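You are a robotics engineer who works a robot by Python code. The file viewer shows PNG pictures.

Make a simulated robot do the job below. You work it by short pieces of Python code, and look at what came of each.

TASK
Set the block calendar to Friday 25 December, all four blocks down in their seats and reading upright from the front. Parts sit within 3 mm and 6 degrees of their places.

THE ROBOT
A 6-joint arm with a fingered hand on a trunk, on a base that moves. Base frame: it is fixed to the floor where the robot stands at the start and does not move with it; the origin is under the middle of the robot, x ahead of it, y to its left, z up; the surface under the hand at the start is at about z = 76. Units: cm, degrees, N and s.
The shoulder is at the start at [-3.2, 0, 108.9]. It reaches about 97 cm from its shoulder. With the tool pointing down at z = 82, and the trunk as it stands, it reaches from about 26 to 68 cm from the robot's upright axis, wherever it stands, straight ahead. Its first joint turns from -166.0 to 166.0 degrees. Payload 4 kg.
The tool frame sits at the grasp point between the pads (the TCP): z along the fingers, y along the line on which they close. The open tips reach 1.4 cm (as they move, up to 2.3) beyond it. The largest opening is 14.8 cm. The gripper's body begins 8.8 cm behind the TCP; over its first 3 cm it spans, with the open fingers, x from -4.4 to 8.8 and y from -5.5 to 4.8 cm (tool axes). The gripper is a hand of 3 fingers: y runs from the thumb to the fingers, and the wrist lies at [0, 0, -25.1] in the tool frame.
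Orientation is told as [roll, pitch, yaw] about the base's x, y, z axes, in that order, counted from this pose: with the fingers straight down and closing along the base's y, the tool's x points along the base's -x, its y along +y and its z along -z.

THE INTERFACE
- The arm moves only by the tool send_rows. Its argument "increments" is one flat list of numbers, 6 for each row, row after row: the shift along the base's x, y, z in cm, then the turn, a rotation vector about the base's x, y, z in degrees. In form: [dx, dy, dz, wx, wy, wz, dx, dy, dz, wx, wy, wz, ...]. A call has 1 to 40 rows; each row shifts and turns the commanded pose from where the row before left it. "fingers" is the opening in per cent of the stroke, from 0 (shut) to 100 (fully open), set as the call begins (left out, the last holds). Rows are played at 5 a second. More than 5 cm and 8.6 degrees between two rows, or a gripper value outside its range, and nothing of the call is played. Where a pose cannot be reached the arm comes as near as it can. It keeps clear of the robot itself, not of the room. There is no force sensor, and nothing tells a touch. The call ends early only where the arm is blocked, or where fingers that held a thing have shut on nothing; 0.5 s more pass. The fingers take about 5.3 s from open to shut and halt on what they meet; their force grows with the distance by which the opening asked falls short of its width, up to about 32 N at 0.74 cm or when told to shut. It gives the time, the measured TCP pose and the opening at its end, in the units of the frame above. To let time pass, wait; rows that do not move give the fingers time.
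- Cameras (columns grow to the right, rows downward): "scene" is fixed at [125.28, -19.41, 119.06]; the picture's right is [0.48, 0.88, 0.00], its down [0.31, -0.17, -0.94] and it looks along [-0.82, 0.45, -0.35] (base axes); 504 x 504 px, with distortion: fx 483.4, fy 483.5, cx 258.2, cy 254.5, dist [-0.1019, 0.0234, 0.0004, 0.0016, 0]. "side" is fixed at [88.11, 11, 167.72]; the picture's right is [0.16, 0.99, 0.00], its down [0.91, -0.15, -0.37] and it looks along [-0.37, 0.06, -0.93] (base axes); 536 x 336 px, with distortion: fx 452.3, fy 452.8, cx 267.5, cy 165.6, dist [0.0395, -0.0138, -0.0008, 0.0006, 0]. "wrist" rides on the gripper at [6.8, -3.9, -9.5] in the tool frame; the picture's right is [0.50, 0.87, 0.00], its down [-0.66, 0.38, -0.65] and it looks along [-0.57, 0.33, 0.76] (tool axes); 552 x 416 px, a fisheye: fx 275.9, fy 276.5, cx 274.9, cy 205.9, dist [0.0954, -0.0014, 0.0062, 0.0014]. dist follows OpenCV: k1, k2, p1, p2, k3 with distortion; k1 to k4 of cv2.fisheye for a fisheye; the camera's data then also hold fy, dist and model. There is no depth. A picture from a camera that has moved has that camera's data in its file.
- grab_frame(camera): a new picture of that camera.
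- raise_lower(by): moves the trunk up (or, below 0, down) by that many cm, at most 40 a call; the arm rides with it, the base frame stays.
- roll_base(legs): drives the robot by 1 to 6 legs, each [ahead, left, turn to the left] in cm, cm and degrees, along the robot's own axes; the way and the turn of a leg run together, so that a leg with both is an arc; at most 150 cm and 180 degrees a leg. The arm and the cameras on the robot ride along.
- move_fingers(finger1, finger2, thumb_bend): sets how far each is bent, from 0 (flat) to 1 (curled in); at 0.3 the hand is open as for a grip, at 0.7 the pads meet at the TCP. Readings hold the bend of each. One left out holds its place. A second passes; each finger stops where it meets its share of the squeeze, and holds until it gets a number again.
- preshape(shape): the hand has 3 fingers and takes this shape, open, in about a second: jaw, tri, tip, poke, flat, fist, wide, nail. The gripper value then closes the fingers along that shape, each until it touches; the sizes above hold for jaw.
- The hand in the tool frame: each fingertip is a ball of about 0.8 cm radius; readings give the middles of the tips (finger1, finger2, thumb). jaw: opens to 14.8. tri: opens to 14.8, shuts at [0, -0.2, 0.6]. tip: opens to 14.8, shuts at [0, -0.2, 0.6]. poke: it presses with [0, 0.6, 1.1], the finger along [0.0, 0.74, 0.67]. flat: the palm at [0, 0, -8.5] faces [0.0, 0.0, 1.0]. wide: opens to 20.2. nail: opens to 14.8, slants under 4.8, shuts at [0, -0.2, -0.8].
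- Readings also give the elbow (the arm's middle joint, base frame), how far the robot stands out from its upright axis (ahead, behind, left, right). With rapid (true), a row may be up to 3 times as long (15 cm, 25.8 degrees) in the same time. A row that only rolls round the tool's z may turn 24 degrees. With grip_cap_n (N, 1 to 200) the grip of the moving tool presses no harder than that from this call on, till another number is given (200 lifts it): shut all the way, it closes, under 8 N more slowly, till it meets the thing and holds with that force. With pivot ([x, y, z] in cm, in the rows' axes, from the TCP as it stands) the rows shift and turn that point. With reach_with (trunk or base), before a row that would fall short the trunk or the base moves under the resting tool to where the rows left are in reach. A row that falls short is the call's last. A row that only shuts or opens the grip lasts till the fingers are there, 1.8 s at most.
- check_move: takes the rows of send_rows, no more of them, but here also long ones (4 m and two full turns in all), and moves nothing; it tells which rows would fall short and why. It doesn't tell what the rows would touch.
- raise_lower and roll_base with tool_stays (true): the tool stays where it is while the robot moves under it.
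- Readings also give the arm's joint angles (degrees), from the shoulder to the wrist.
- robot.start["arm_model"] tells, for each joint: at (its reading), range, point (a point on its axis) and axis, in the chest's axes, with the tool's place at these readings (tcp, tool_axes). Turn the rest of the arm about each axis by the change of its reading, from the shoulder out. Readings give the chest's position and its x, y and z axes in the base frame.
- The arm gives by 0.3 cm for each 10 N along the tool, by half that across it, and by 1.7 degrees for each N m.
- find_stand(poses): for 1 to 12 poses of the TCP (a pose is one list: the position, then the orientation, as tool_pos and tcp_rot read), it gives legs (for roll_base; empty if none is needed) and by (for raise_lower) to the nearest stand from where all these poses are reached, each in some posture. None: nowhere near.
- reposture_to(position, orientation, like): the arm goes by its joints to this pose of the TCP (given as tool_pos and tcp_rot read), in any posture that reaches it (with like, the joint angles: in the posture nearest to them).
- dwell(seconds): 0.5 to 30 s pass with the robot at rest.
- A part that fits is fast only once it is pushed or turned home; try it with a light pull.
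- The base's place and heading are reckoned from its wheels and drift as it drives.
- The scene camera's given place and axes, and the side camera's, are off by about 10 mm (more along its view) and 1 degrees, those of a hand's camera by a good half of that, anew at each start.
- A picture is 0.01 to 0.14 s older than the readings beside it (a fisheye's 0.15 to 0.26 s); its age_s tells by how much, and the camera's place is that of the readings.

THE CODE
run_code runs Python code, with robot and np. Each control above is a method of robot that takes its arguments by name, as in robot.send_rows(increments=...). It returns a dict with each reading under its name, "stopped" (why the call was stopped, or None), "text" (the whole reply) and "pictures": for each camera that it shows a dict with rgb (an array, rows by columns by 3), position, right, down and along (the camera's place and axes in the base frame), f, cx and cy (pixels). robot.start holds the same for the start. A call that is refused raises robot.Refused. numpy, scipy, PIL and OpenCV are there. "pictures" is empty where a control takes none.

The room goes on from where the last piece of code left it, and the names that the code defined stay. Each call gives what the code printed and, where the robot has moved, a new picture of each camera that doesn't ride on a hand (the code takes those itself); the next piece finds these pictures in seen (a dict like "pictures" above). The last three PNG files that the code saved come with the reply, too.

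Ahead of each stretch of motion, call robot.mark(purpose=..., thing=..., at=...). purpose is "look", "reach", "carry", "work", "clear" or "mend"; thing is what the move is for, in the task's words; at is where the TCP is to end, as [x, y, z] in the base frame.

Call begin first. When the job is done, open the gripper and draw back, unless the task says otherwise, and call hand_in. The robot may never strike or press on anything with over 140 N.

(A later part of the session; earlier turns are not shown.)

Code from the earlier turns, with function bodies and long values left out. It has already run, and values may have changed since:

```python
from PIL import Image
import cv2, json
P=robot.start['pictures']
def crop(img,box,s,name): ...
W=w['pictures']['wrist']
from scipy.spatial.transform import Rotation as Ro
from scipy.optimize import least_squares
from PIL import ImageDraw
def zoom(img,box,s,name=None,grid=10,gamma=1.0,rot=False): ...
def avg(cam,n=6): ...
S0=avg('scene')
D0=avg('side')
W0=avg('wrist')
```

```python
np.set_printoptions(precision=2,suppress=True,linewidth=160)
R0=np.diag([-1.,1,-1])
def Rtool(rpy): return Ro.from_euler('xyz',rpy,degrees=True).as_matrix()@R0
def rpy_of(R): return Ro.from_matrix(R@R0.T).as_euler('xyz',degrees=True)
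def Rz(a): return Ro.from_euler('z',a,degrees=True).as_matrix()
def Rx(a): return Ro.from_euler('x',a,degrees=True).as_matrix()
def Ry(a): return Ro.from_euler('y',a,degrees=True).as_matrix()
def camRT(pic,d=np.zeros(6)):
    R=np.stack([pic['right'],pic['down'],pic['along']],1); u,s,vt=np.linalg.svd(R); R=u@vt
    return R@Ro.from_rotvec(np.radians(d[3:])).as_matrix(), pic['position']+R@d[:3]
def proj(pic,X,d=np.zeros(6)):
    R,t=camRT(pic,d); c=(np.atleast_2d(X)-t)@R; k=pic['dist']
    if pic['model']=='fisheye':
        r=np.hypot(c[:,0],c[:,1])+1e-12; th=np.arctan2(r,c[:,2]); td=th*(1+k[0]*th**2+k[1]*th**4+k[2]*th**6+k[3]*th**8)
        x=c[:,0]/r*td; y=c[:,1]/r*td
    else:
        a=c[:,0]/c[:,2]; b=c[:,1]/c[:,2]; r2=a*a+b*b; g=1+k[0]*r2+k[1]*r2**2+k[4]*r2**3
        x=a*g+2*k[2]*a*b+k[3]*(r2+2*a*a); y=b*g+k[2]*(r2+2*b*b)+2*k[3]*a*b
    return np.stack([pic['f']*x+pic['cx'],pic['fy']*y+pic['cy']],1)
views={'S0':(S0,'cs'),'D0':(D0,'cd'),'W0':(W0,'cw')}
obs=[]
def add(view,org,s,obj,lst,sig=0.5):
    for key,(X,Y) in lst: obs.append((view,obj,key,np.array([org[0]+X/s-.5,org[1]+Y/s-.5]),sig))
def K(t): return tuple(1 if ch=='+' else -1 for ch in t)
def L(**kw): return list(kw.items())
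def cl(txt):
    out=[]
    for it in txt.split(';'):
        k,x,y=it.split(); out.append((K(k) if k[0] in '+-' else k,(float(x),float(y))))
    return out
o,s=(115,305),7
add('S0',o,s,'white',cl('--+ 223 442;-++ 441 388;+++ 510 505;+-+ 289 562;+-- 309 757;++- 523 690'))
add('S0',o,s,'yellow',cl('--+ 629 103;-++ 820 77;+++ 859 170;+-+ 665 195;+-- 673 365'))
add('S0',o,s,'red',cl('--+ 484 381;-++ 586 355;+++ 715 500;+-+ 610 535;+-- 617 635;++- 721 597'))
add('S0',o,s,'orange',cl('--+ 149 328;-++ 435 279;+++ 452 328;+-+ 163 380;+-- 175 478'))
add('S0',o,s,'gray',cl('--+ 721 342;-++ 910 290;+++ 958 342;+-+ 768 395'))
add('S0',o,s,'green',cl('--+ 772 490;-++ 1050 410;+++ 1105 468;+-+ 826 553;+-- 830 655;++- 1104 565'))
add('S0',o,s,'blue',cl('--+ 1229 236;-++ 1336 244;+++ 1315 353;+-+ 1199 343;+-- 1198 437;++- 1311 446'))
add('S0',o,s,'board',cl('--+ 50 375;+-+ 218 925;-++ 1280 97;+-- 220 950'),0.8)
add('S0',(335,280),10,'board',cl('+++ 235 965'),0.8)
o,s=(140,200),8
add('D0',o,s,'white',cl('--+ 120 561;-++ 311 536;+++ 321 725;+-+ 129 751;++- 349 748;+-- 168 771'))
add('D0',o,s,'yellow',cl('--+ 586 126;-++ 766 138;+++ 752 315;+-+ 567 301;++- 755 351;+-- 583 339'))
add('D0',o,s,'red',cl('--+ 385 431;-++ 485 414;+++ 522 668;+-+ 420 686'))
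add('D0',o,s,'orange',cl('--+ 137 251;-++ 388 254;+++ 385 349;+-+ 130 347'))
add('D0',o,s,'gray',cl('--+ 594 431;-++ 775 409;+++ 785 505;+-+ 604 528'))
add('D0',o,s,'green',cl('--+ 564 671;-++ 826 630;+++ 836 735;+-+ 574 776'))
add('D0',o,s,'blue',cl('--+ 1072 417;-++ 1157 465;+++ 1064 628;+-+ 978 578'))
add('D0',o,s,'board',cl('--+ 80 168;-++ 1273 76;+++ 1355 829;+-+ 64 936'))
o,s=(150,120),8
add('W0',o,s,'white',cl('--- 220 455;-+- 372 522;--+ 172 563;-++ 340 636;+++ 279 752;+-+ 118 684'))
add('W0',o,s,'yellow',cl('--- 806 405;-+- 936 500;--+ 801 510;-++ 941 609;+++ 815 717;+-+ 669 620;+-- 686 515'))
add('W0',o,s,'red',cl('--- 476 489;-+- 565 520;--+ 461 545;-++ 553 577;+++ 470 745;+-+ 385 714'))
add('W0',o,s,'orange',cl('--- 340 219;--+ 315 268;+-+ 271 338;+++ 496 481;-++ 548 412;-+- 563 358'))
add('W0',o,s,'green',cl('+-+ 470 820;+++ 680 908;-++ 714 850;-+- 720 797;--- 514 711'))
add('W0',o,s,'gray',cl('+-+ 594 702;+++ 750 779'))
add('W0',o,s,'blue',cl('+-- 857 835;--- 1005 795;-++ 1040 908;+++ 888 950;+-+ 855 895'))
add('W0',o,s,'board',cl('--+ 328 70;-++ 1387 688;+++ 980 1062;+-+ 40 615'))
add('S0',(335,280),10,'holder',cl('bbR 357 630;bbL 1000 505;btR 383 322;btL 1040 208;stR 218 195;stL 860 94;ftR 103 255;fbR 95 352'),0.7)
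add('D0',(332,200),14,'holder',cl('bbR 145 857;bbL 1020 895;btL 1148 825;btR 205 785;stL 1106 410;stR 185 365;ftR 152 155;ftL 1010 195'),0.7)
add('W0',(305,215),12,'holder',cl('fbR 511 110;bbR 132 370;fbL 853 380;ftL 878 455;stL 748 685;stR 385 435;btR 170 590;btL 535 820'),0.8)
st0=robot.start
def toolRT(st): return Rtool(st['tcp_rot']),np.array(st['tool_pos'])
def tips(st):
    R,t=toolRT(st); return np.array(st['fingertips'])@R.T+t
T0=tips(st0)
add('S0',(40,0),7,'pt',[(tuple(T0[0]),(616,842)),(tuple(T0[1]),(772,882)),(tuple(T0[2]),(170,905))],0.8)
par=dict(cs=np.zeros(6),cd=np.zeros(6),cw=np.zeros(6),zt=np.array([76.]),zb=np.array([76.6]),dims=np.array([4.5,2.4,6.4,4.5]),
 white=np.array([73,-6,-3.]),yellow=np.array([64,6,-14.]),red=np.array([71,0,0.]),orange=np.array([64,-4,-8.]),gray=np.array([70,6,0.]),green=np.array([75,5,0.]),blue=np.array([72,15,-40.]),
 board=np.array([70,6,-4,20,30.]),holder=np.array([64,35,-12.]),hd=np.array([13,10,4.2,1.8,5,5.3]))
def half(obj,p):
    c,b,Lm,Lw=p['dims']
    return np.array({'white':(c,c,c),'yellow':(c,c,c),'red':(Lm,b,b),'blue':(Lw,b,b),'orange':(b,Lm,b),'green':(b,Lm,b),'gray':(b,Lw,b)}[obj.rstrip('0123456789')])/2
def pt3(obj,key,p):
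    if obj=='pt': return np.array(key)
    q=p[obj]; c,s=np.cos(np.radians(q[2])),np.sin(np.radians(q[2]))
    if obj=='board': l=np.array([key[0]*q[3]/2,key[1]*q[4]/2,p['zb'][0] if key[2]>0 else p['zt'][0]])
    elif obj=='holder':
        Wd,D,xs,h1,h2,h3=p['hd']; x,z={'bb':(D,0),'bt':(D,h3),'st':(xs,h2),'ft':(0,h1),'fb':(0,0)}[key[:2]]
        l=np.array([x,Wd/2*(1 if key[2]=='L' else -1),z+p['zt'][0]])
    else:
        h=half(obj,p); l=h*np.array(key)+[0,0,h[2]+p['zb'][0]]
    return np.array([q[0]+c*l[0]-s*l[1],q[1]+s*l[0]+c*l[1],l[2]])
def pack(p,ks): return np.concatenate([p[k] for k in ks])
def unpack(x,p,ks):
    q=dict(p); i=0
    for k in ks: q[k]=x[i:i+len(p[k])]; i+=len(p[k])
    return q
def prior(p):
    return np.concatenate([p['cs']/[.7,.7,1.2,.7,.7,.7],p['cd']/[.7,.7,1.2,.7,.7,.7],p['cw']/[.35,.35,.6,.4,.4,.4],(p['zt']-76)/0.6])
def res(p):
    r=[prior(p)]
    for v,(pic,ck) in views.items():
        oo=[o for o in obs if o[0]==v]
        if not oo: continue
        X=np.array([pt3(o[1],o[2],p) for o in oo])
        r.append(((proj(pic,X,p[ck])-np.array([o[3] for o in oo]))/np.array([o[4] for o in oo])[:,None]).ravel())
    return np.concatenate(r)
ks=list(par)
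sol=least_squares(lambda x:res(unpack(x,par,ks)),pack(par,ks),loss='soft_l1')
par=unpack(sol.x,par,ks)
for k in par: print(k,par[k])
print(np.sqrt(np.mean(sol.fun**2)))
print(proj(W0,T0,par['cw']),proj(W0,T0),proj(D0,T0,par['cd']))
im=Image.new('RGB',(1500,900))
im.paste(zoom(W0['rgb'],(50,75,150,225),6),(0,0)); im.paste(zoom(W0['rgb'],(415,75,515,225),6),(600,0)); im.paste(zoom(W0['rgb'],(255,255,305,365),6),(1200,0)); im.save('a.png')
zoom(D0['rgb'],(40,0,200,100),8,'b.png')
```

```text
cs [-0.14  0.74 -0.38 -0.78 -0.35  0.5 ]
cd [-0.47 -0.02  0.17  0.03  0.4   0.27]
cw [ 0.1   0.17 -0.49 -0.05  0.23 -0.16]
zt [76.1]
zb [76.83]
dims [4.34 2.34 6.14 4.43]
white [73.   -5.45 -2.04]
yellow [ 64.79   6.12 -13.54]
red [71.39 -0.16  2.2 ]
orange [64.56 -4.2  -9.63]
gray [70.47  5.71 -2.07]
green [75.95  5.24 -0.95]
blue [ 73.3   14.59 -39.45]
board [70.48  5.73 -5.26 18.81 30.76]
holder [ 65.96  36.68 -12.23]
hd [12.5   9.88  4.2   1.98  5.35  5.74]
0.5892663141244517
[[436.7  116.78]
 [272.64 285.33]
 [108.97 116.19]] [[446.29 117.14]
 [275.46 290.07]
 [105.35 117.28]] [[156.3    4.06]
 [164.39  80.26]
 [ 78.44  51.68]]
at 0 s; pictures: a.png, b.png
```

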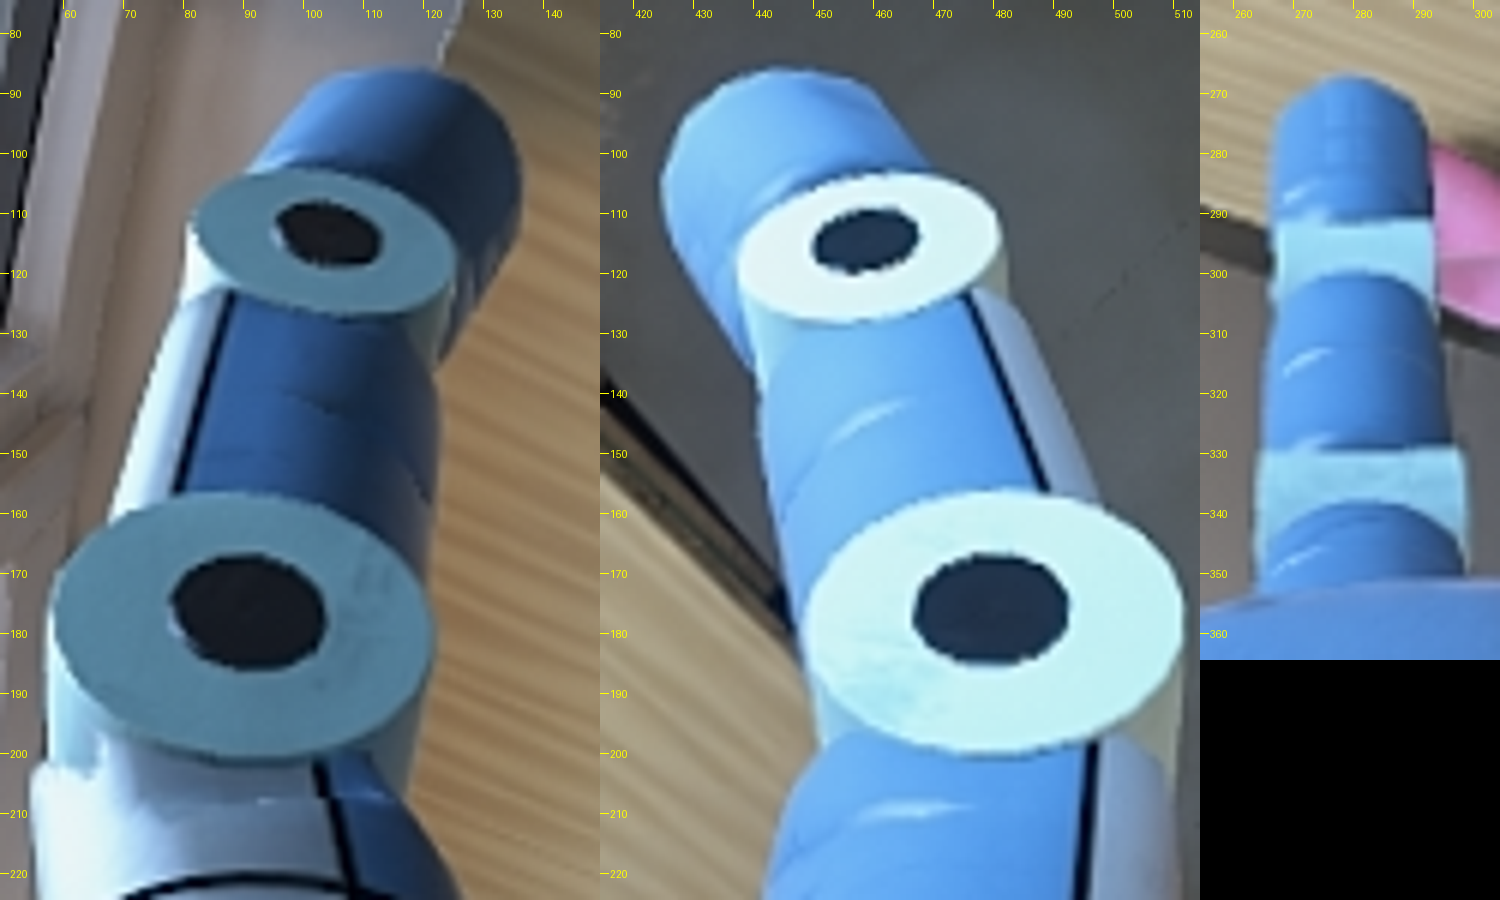

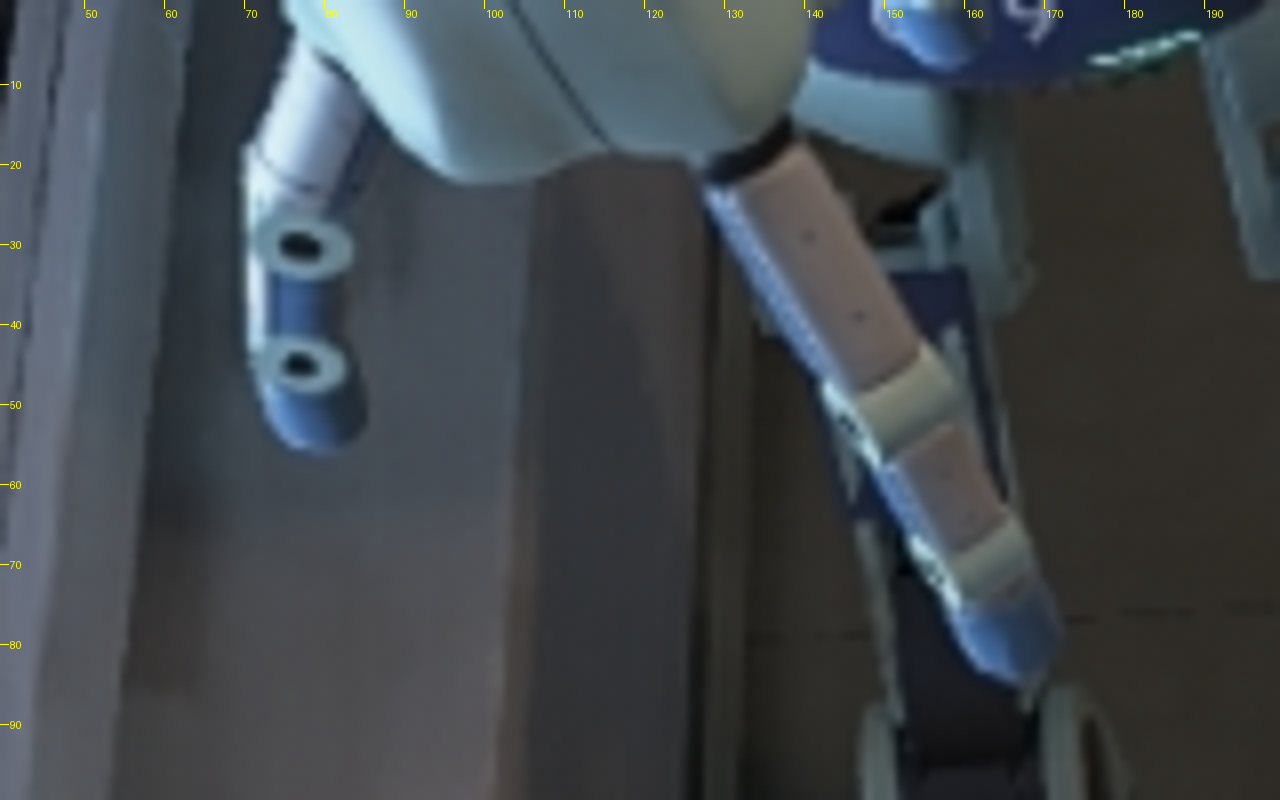

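```python
def ray(pic,uv,d):
    R,t=camRT(pic,d); Km=np.array([[pic['f'],0,pic['cx']],[0,pic['fy'],pic['cy']],[0,0,1.]])
    uv=np.atleast_2d(np.array(uv,float))
    if pic['model']=='fisheye':
        x=(uv[:,0]-pic['cx'])/pic['f']; y=(uv[:,1]-pic['cy'])/pic['fy']; td=np.hypot(x,y)+1e-12; k=pic['dist']
        g=np.linspace(0,1.5,3000); th=np.interp(td,g*(1+k[0]*g**2+k[1]*g**4+k[2]*g**6+k[3]*g**8),g)
        v=np.stack([x/td*np.sin(th),y/td*np.sin(th),np.cos(th)],1)
    else:
        n=cv2.undistortPoints(uv[:,None,:],Km,pic['dist'])[:,0]; v=np.c_[n,np.ones(len(n))]; v/=np.linalg.norm(v,axis=1)[:,None]
    return t,v@R.T
def onz(pic,uv,d,z):
    t,v=ray(pic,uv,d); return t+v*((z-t[2])/v[:,2])[:,None]
def tri(*a):
    A=np.zeros((3,3));b=np.zeros(3)
    for pic,uv,d in a:
        t,v=ray(pic,uv,d); M=np.eye(3)-np.outer(v[0],v[0]); w=30 if pic['model']=='fisheye' else 1; A+=w*M; b+=w*M@t
    return np.linalg.solve(A,b)
add('W0',(0.5,0.5),1,'pt',[(tuple(T0[0]),(445.7,106)),(tuple(T0[1]),(279.5,279.8)),(tuple(T0[2]),(115.3,106))],1.0)
add('D0',(40,0),8,'pt',[(tuple(T0[0]),(932,25)),(tuple(T0[1]),(1012,632)),(tuple(T0[2]),(317,403))],0.8)
sol=least_squares(lambda x:res(unpack(x,par,ks)),pack(par,ks),loss='soft_l1'); par=unpack(sol.x,par,ks)
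for k in par: print(k,par[k])
print(np.sqrt(np.mean(sol.fun**2)),proj(W0,T0,par['cw']))
Rt,tt=toolRT(st0)
def zp(o,s,X,Y): return (o[0]+X/s-.5,o[1]+Y/s-.5)
for nm,a,b in [('th j2',(222,666),(300,245)),('th j3',(184,812),(299,364)),('f2 j2',(683,650),(848,421)),('f2 j3',(732,797),(936,574))]:
    print(nm,(tri((S0,zp((40,0),7,*a),par['cs']),(D0,zp((40,0),8,*b),par['cd']))-tt)@Rt)
for uv in [(91,176.3),(104.3,113.5),(58.5,177),(121.7,180),(81,112),(125.5,118)]:
    t,v=ray(W0,uv,par['cw']); t=(t-tt)@Rt; v=v[0]@Rt
    print(uv,t+v*(0.85-t[0])/v[0])
print('edge',onz(D0,[(92,139),(300,122),(535,107),(75,335)],par['cd'],76.1))
def hloc(X,p=None):
    p=p or par; q=p['holder']; return (np.atleast_2d(X)-[q[0],q[1],p['zt'][0]])@Rz(q[2])
print('low',hloc(onz(D0,[zp((332,200),14,*a) for a in [(185,185),(628,200),(660,202),(980,212)]],par['cd'],par['zt'][0]+par['hd'][3])))
print('lowW',hloc(onz(W0,[zp((305,215),12,*a) for a in [(415,295),(735,525),(535,200),(375,310)]],par['cw'],par['zt'][0]+par['hd'][3])))
print('up',hloc(onz(D0,[zp((332,200),14,*a) for a in [(302,408),(628,420),(668,422),(998,437),(310,735),(1020,765)]],par['cd'],par['zt'][0]+par['hd'][4])))
print('belly',tri((S0,(118,246),par['cs']),(D0,(182,6),par['cd'])))
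print(robot.find_stand(poses=[[73,-6,80,0,0,-122],[73,39,84,0,0,48]])['text'])
zoom(S0['rgb'],(0,80,220,330),4,'a.png',gamma=0.7,grid=20); zoom(D0['rgb'],(100,0,300,150),6,'b.png',gamma=0.6,grid=20)
```

```text
cs [-0.51  0.69 -0.74 -0.85 -0.06  0.55]
cd [-0.78  0.12  0.01 -0.17  0.53  0.51]
cw [-0.29  0.6  -0.31  0.02  0.15  0.09]
zt [76.31]
zb [77.04]
dims [4.32 2.33 6.12 4.42]
white [73.38 -5.69 -2.32]
yellow [ 65.26   5.89 -13.81]
red [71.81 -0.4   1.93]
orange [64.99 -4.4  -9.88]
gray [70.92  5.46 -2.35]
green [76.38  4.96 -1.21]
blue [ 73.78  14.3  -39.74]
board [70.93  5.48 -5.53 18.76 30.69]
holder [ 66.58  36.38 -12.49]
hd [12.48  9.85  4.18  1.98  5.34  5.73]
0.5984299402743842 [[445.57 106.31]
 [279.06 280.25]
 [115.39 105.61]]
th j2 [-0.82 -6.48 -4.71]
th j3 [-0.76 -7.7  -1.55]
f2 j2 [-6.12  2.69 -4.78]
f2 j3 [-7.16  3.32 -1.57]
(91, 176.3) [ 0.85 -6.52 -4.62]
(104.3, 113.5) [ 0.85 -7.69 -1.57]
(58.5, 177) [ 0.85 -7.22 -5.1 ]
(121.7, 180) [ 0.85 -5.74 -4.28]
(81, 112) [ 0.85 -8.35 -2.05]
(125.5, 118) [ 0.85 -6.98 -1.29]
edge [[ 39.09 -20.15  76.1 ]
 [ 42.81  26.19  76.1 ]
 [ 48.38  79.55  76.1 ]
 [ 79.51 -24.47  76.1 ]]
low [[ 0.47 -5.77  1.98]
 [ 0.4   0.66  1.98]
 [ 0.41  1.12  1.98]
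 [ 0.35  5.75  1.98]]
lowW [[ 3.38 -5.43  1.98]
 [ 3.34  5.71  1.98]
 [ 0.18 -5.78  1.98]
 [ 4.18 -5.69  1.98]]
up [[ 4.58 -4.79  5.34]
 [ 4.54 -0.3   5.34]
 [ 4.54  0.25  5.34]
 [ 4.54  4.77  5.34]
 [ 9.1  -4.81  5.34]
 [ 9.06  4.74  5.34]]
belly [ 5.24  3.47 75.46]
legs: [[15.0, 15.0, 0.0]]
by: 0.0
at 0 s; pictures: scene, side, a.png, b.png
```

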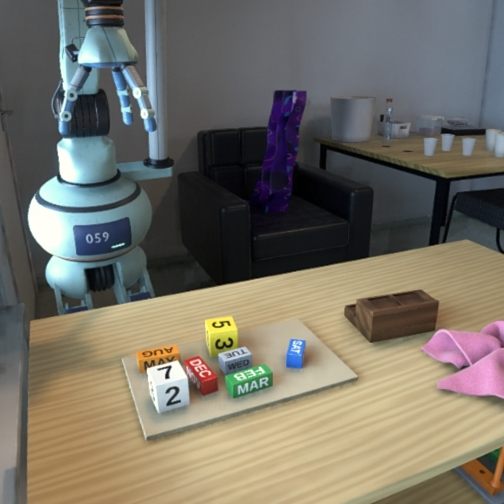

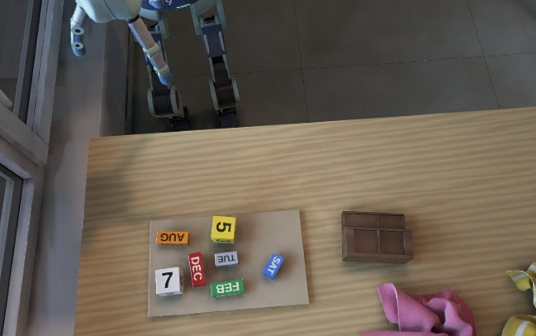

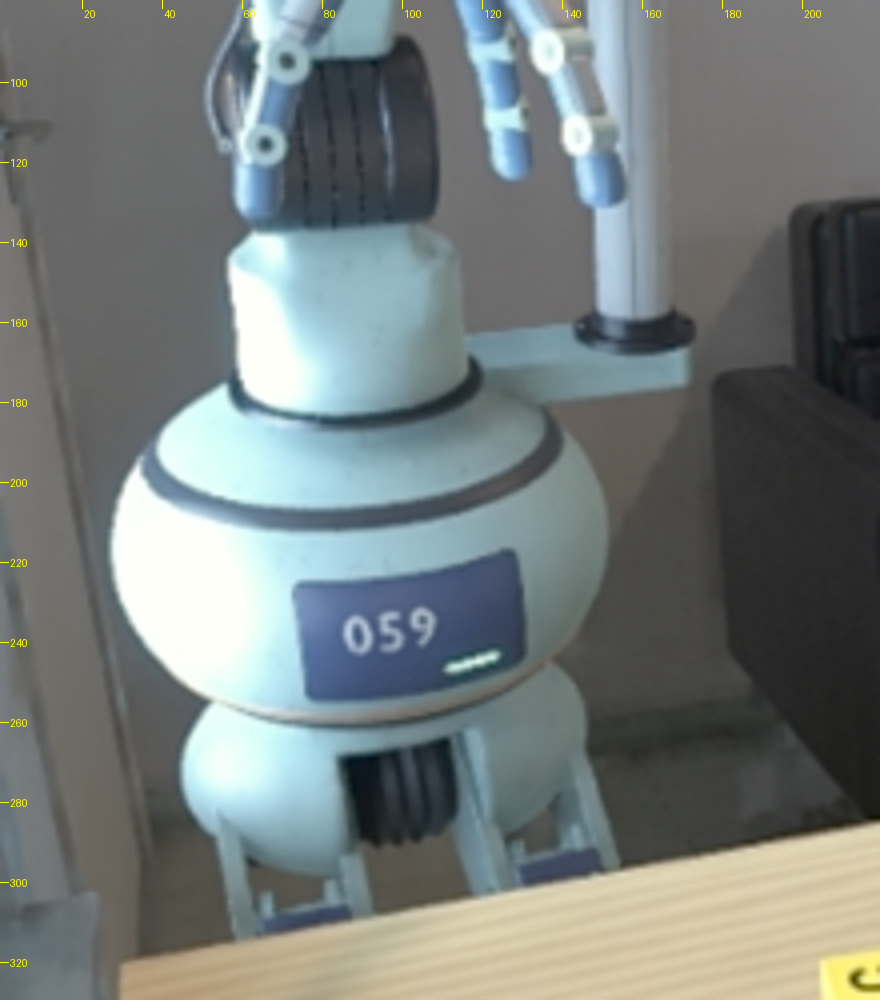

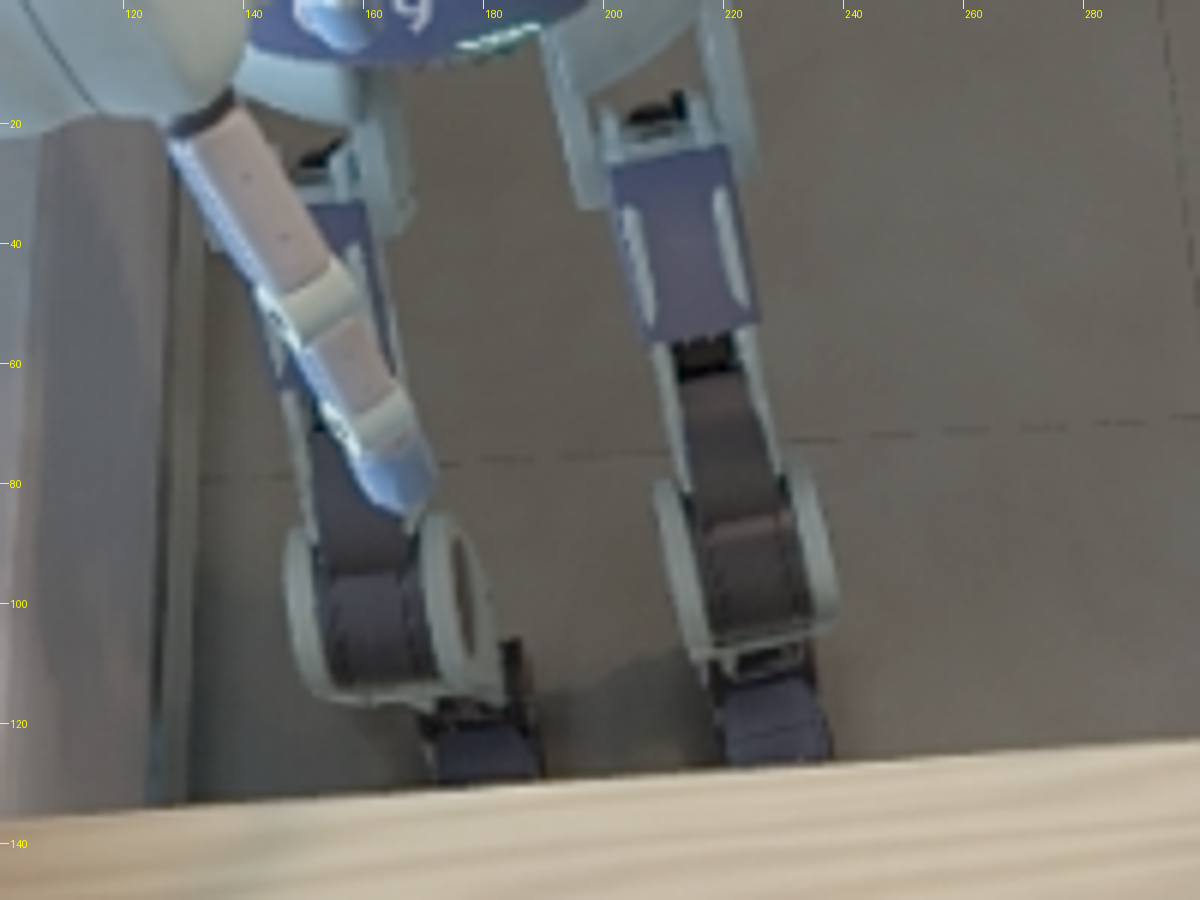

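```python
AM=robot.start['arm_model']; JI=[0,1,3,4,5,6]
Aat=np.array(AM['at']);Apt=np.array(AM['point']);Aax=np.array(AM['axis']);Arng=np.array(AM['range'])[JI]
def rod(a,t):
    a=a/np.linalg.norm(a);Kx=np.array([[0,-a[2],a[1]],[a[2],0,-a[0]],[-a[1],a[0],0]]);return np.eye(3)+np.sin(t)*Kx+(1-np.cos(t))*Kx@Kx
def fk(q,chest):
    R,t=chest; R=R.copy(); t=t.copy(); ps=[];ax=[]
    for j,qq in zip(JI,q):
        ps.append(R@Apt[j]+t); ax.append(R@Aax[j])
        Rj=rod(Aax[j],np.radians(qq-Aat[j])); t=t+R@(Apt[j]-Rj@Apt[j]); R=R@Rj
    return R@np.array(AM['tool_axes']).T,R@np.array(AM['tcp'])+t,np.array(ps),np.array(ax)
def ik(R,t,q,chest):
    q=np.array(q,float)
    for i in range(40):
        Rc,tc,ps,ax=fk(q,chest); e=np.r_[t-tc,20*Ro.from_matrix(R@Rc.T).as_rotvec()]
        if np.linalg.norm(e)<0.01: break
        J=np.r_[np.cross(ax,tc-ps).T,20*ax.T]; dq=np.linalg.solve(J.T@J+0.3*np.eye(6),J.T@e); q+=np.degrees(dq/max(1,abs(dq).max()/0.3))
    return q,np.linalg.norm(e)
def chest_of(st): return np.array(st['chest axes']).T,np.array(st['chest position'])
def q_of(st): return np.array(st['joint angles'])[JI]
ch0=chest_of(st0); print(fk(q_of(st0),ch0)[:2])
# pose parameters: position, spin (yaw), lean vector (deg toward which the wrist leans: x,y)
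def RP(yaw,lx,ly): return Ro.from_rotvec(np.radians([-ly,lx,0])).as_matrix()@Rz(yaw)@R0
def lean(a,az): return [a*np.cos(np.radians(az)),a*np.sin(np.radians(az))]
def track(seq,chest,q,n=14):
    out=[]
    for a,b in zip(seq[:-1],seq[1:]):
        mg=99;m6=99;em=0
        for s in np.linspace(0,1,n)[1:]:
            v=np.array(a)*(1-s)+np.array(b)*s; q,e=ik(RP(*v[3:]),v[:3],q,chest); mg=min(mg,(q-Arng[:,0]).min(),(Arng[:,1]-q).min()); m6=min(m6,abs(q[4])); em=max(em,e)
        out.append((q.round(0),round(mg),round(m6),round(em,2)))
    return out
for bx,by in [(20,15),(22,24),(24,30)]:
    ch=(ch0[0],ch0[1]+[bx,by,0]); print(bx,by)
    seq=[[42+bx,-2+by,110.6,0,0,0],[63,8,81,-164,*lean(30,76)],[72,33,85,-252.5,*lean(60,167.5)],[71,-6,82,-32,0,0],[75,37,86,-222,0,0],[69,1,80,-148,*lean(25,92)],[66,30,80,-252.5,*lean(65,167.5)],[73,14,80,-160,0,0],[69,40,80,-222,0,0]]
    for o in track(seq,ch,q_of(st0)): print('  ',*o)
```

```text
(array([[-1., -0., -0.],
       [-0.,  1.,  0.],
       [ 0.,  0., -1.]]), array([ 41.91,  -2.06, 110.62]))
20 15
   [ -6.  38. 105. -41.  47. 114.] 39 47 0.0
   [ -33.   41.  120. -129.   56.  317.] -145 30 0.01
   [ 21.  43.  85.   5.  44. -83.] -127 4 0.01
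   [-21.  44.  73.  -4.  54. 155.] 17 42 0.0
   [  4.  40.  99. -43.  37.  91.] 23 37 0.0
   [ -34.   51.  128. -134.   73.  331.] -159 24 0.01
   [ 1. 42. 90.  0. 39. 69.] -150 9 0.01
   [-26.  45.  85.  -6.  42. 162.] 10 38 0.0
22 24
   [  5.  36. 109. -47.  41. 110.] 36 41 0.0
   [ -22.   38.  131. -143.   60.  325.] -153 25 0.01
   [  30.   46.   79. -354.   47.  268.] -190 5 0.01
   [ -13.   38.   86. -363.   47.  507.] -335 41 0.0
   [  14.   40.  101. -406.   31.  444.] -329 31 0.0
   [ -22.   51.  138. -508.   82.  697.] -525 18 0.01
   [  10.   41.   93. -357.   38.  418.] -516 3 0.01
   [ -18.   39.   98. -365.   34.  514.] -342 34 0.0
24 30
   [ 12.  36. 112. -52.  37. 108.] 34 37 0.0
   [ -14.   37.  138. -154.   64.  330.] -158 21 0.01
   [  36.   48.   75. -353.   49.  262.] -189 9 0.01
   [  -8.   34.   94. -362.   43.  501.] -329 40 0.0
   [  21.   40.  101. -406.   28.  439.] -323 28 0.0
   [ -11.   52.  143. -518.   89.  698.] -526 14 0.01
   [  17.   41.   94. -716.   37.  770.] -612 2 0.01
   [ -12.   35.  106. -724.   30.  867.] -695 30 0.0
at 0 s; pictures: none, as the robot has not moved
```

```python
robot.mark(purpose='reach',thing='yellow number block (5)',at=[64,18,110.6])
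st=robot.roll_base(legs=[[21.5,19,0]]); print(st['text'])
st1=st
W1=avg('wrist'); S1=avg('scene',3); D1=avg('side',3)
print(W1['position'])
zoom(W1['rgb'],(0,0,552,416),2,'a.png',grid=50)
```

```text
t: 6.2
tool_pos: [58.76, 12.19, 110.72]
tcp_rot: [0.0, 0.1, 0.0]
finger_gap: 14.77
shape: jaw
bend: [0.3, 0.3, 0.3]
fingertips: [[7.11, 4.12, 0.54], [-7.13, 4.13, 0.51], [0.01, -8.17, 0.59]]
joint angles: [2.9, 3.1, 0.0, 99.0, 0.5, 68.8, -93.1]
elbow: [25.17, 13.56, 144.94]
trunk travel left (down, up): [-24.1, 7.6]
robot x, y, heading: [16.75, 14.22, -0.2]
stands out: [50.2, 29.7, 34.4, 26.0]
chest position: [10.61, 14.29, 109.38]
chest axes: [[0.9871, -0.0008, -0.1599], [0.0008, 1.0, 0.0], [0.1599, -0.0001, 0.9871]]
stopped in leg 1: the robot was blocked (the scanner: something stands in the base's way); the commanded pose is now the measured one
[ 51.98   8.26 120.07]
at 6 s; pictures: scene, side, a.png
```

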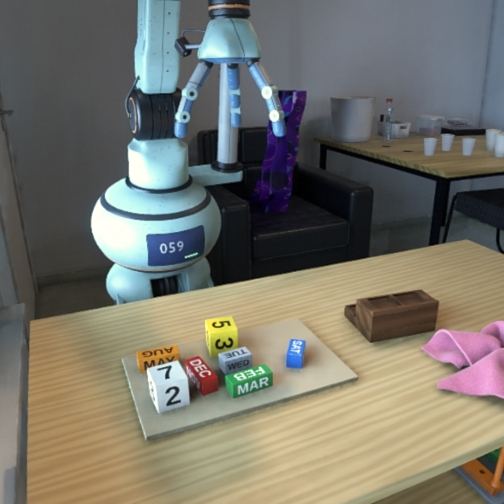

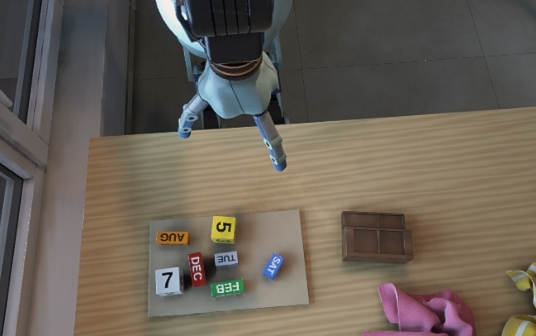

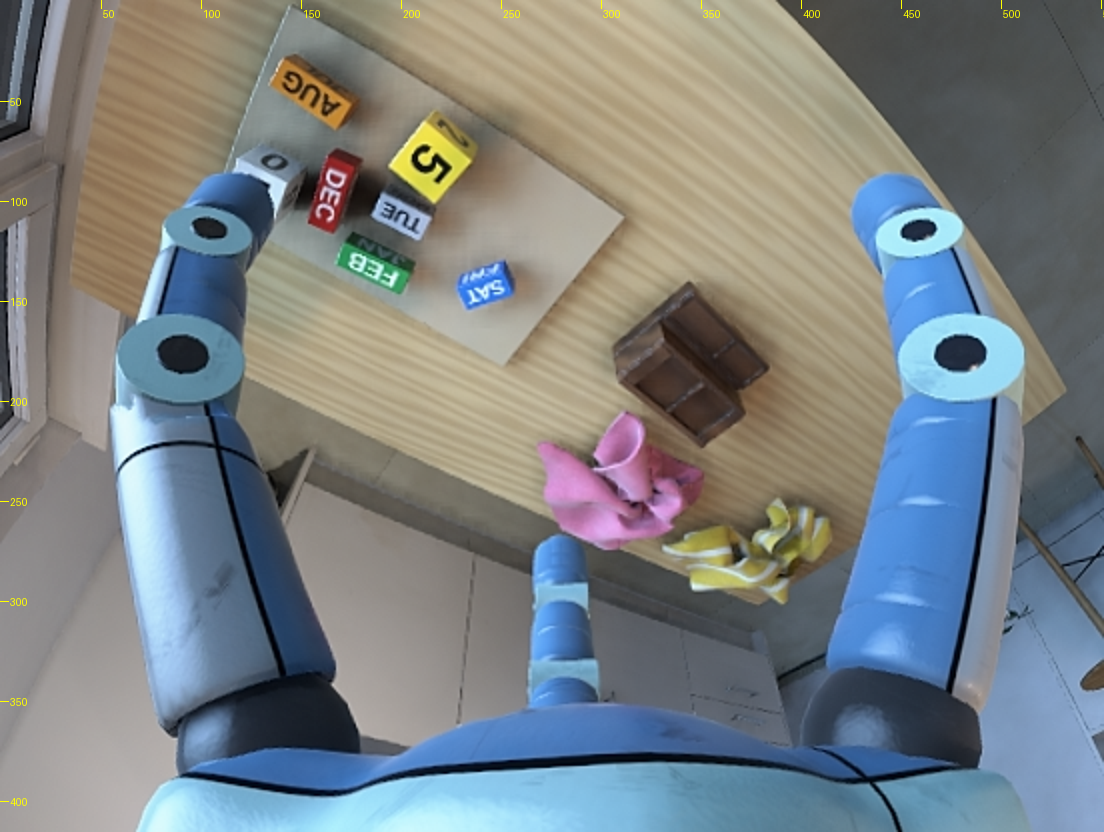

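```python
ch=chest_of(st1)
for nm,v,q0 in [('ypick',[63,8,81,-164,*lean(30,76)],[-6,38,105,-41,47,114]),('yplace',[72,33,85,-252.5,*lean(60,167.5)],[-33,41,120,51,-56,137]),('wpick',[76,-6,82,-32,0,0],[21,43,85,5,44,-83]),('wplace',[76,38,90,-222,0,0],[-21,44,73,-4,54,155]),('rplace',[66,30,80,-252.5,*lean(65,167.5)],[-33,41,120,51,-56,137]),('bplace',[69,41,80,-192,0,0],[-21,44,73,-4,54,125])]:
    print(nm,*ik(RP(*v[3:]),np.array(v[:3]),q0,ch))
zoom(W1['rgb'],(100,0,400,230),4,'a.png',grid=20)
T1=tips(st1); print(proj(S1,T1,par['cs']),proj(D1,T1,par['cd']))
im=Image.new('RGB',(1200,1000)); im.paste(zoom(S1['rgb'],(170,90,290,140),10),(0,0)); im.paste(zoom(D1['rgb'],(172,123,292,173),10),(0,500)); im.save('b.png')
BL=['white','yellow','red','orange','gray','green','blue']
print(proj(W1,[pt3('yellow',(-1,-1,-1),par),pt3('board',(-1,1,1),par),pt3('holder','fbR',par)],par['cw']))
```

```text
ypick [ -6.39  41.03  97.7  -38.79  50.65 110.33] 0.0002548239175067926
yplace [-31.32  42.48 114.47  52.38 -53.29 132.72] 0.00042806229900213777
wpick [ 18.1   53.18  61.92   3.43  56.19 -77.83] 0.00047964344962428754
wplace [-21.41  49.11  56.39  -3.66  65.97 154.61] 8.972575338007772e-05
rplace [-32.24  50.74 123.35  45.33 -69.79 147.69] 2.695742125143716e-05
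bplace [-25.82  49.2   75.42  -5.44  47.2  131.19] 0.008936251597576146
[[237.18 121.13]
 [281.67 129.77]
 [182.61 131.26]] [[263.18  78.38]
 [281.   166.45]
 [185.69 134.1 ]]
[[217.62  50.18]
 [313.08 105.79]
 [345.2  138.14]]
at 6 s; pictures: a.png, b.png
```

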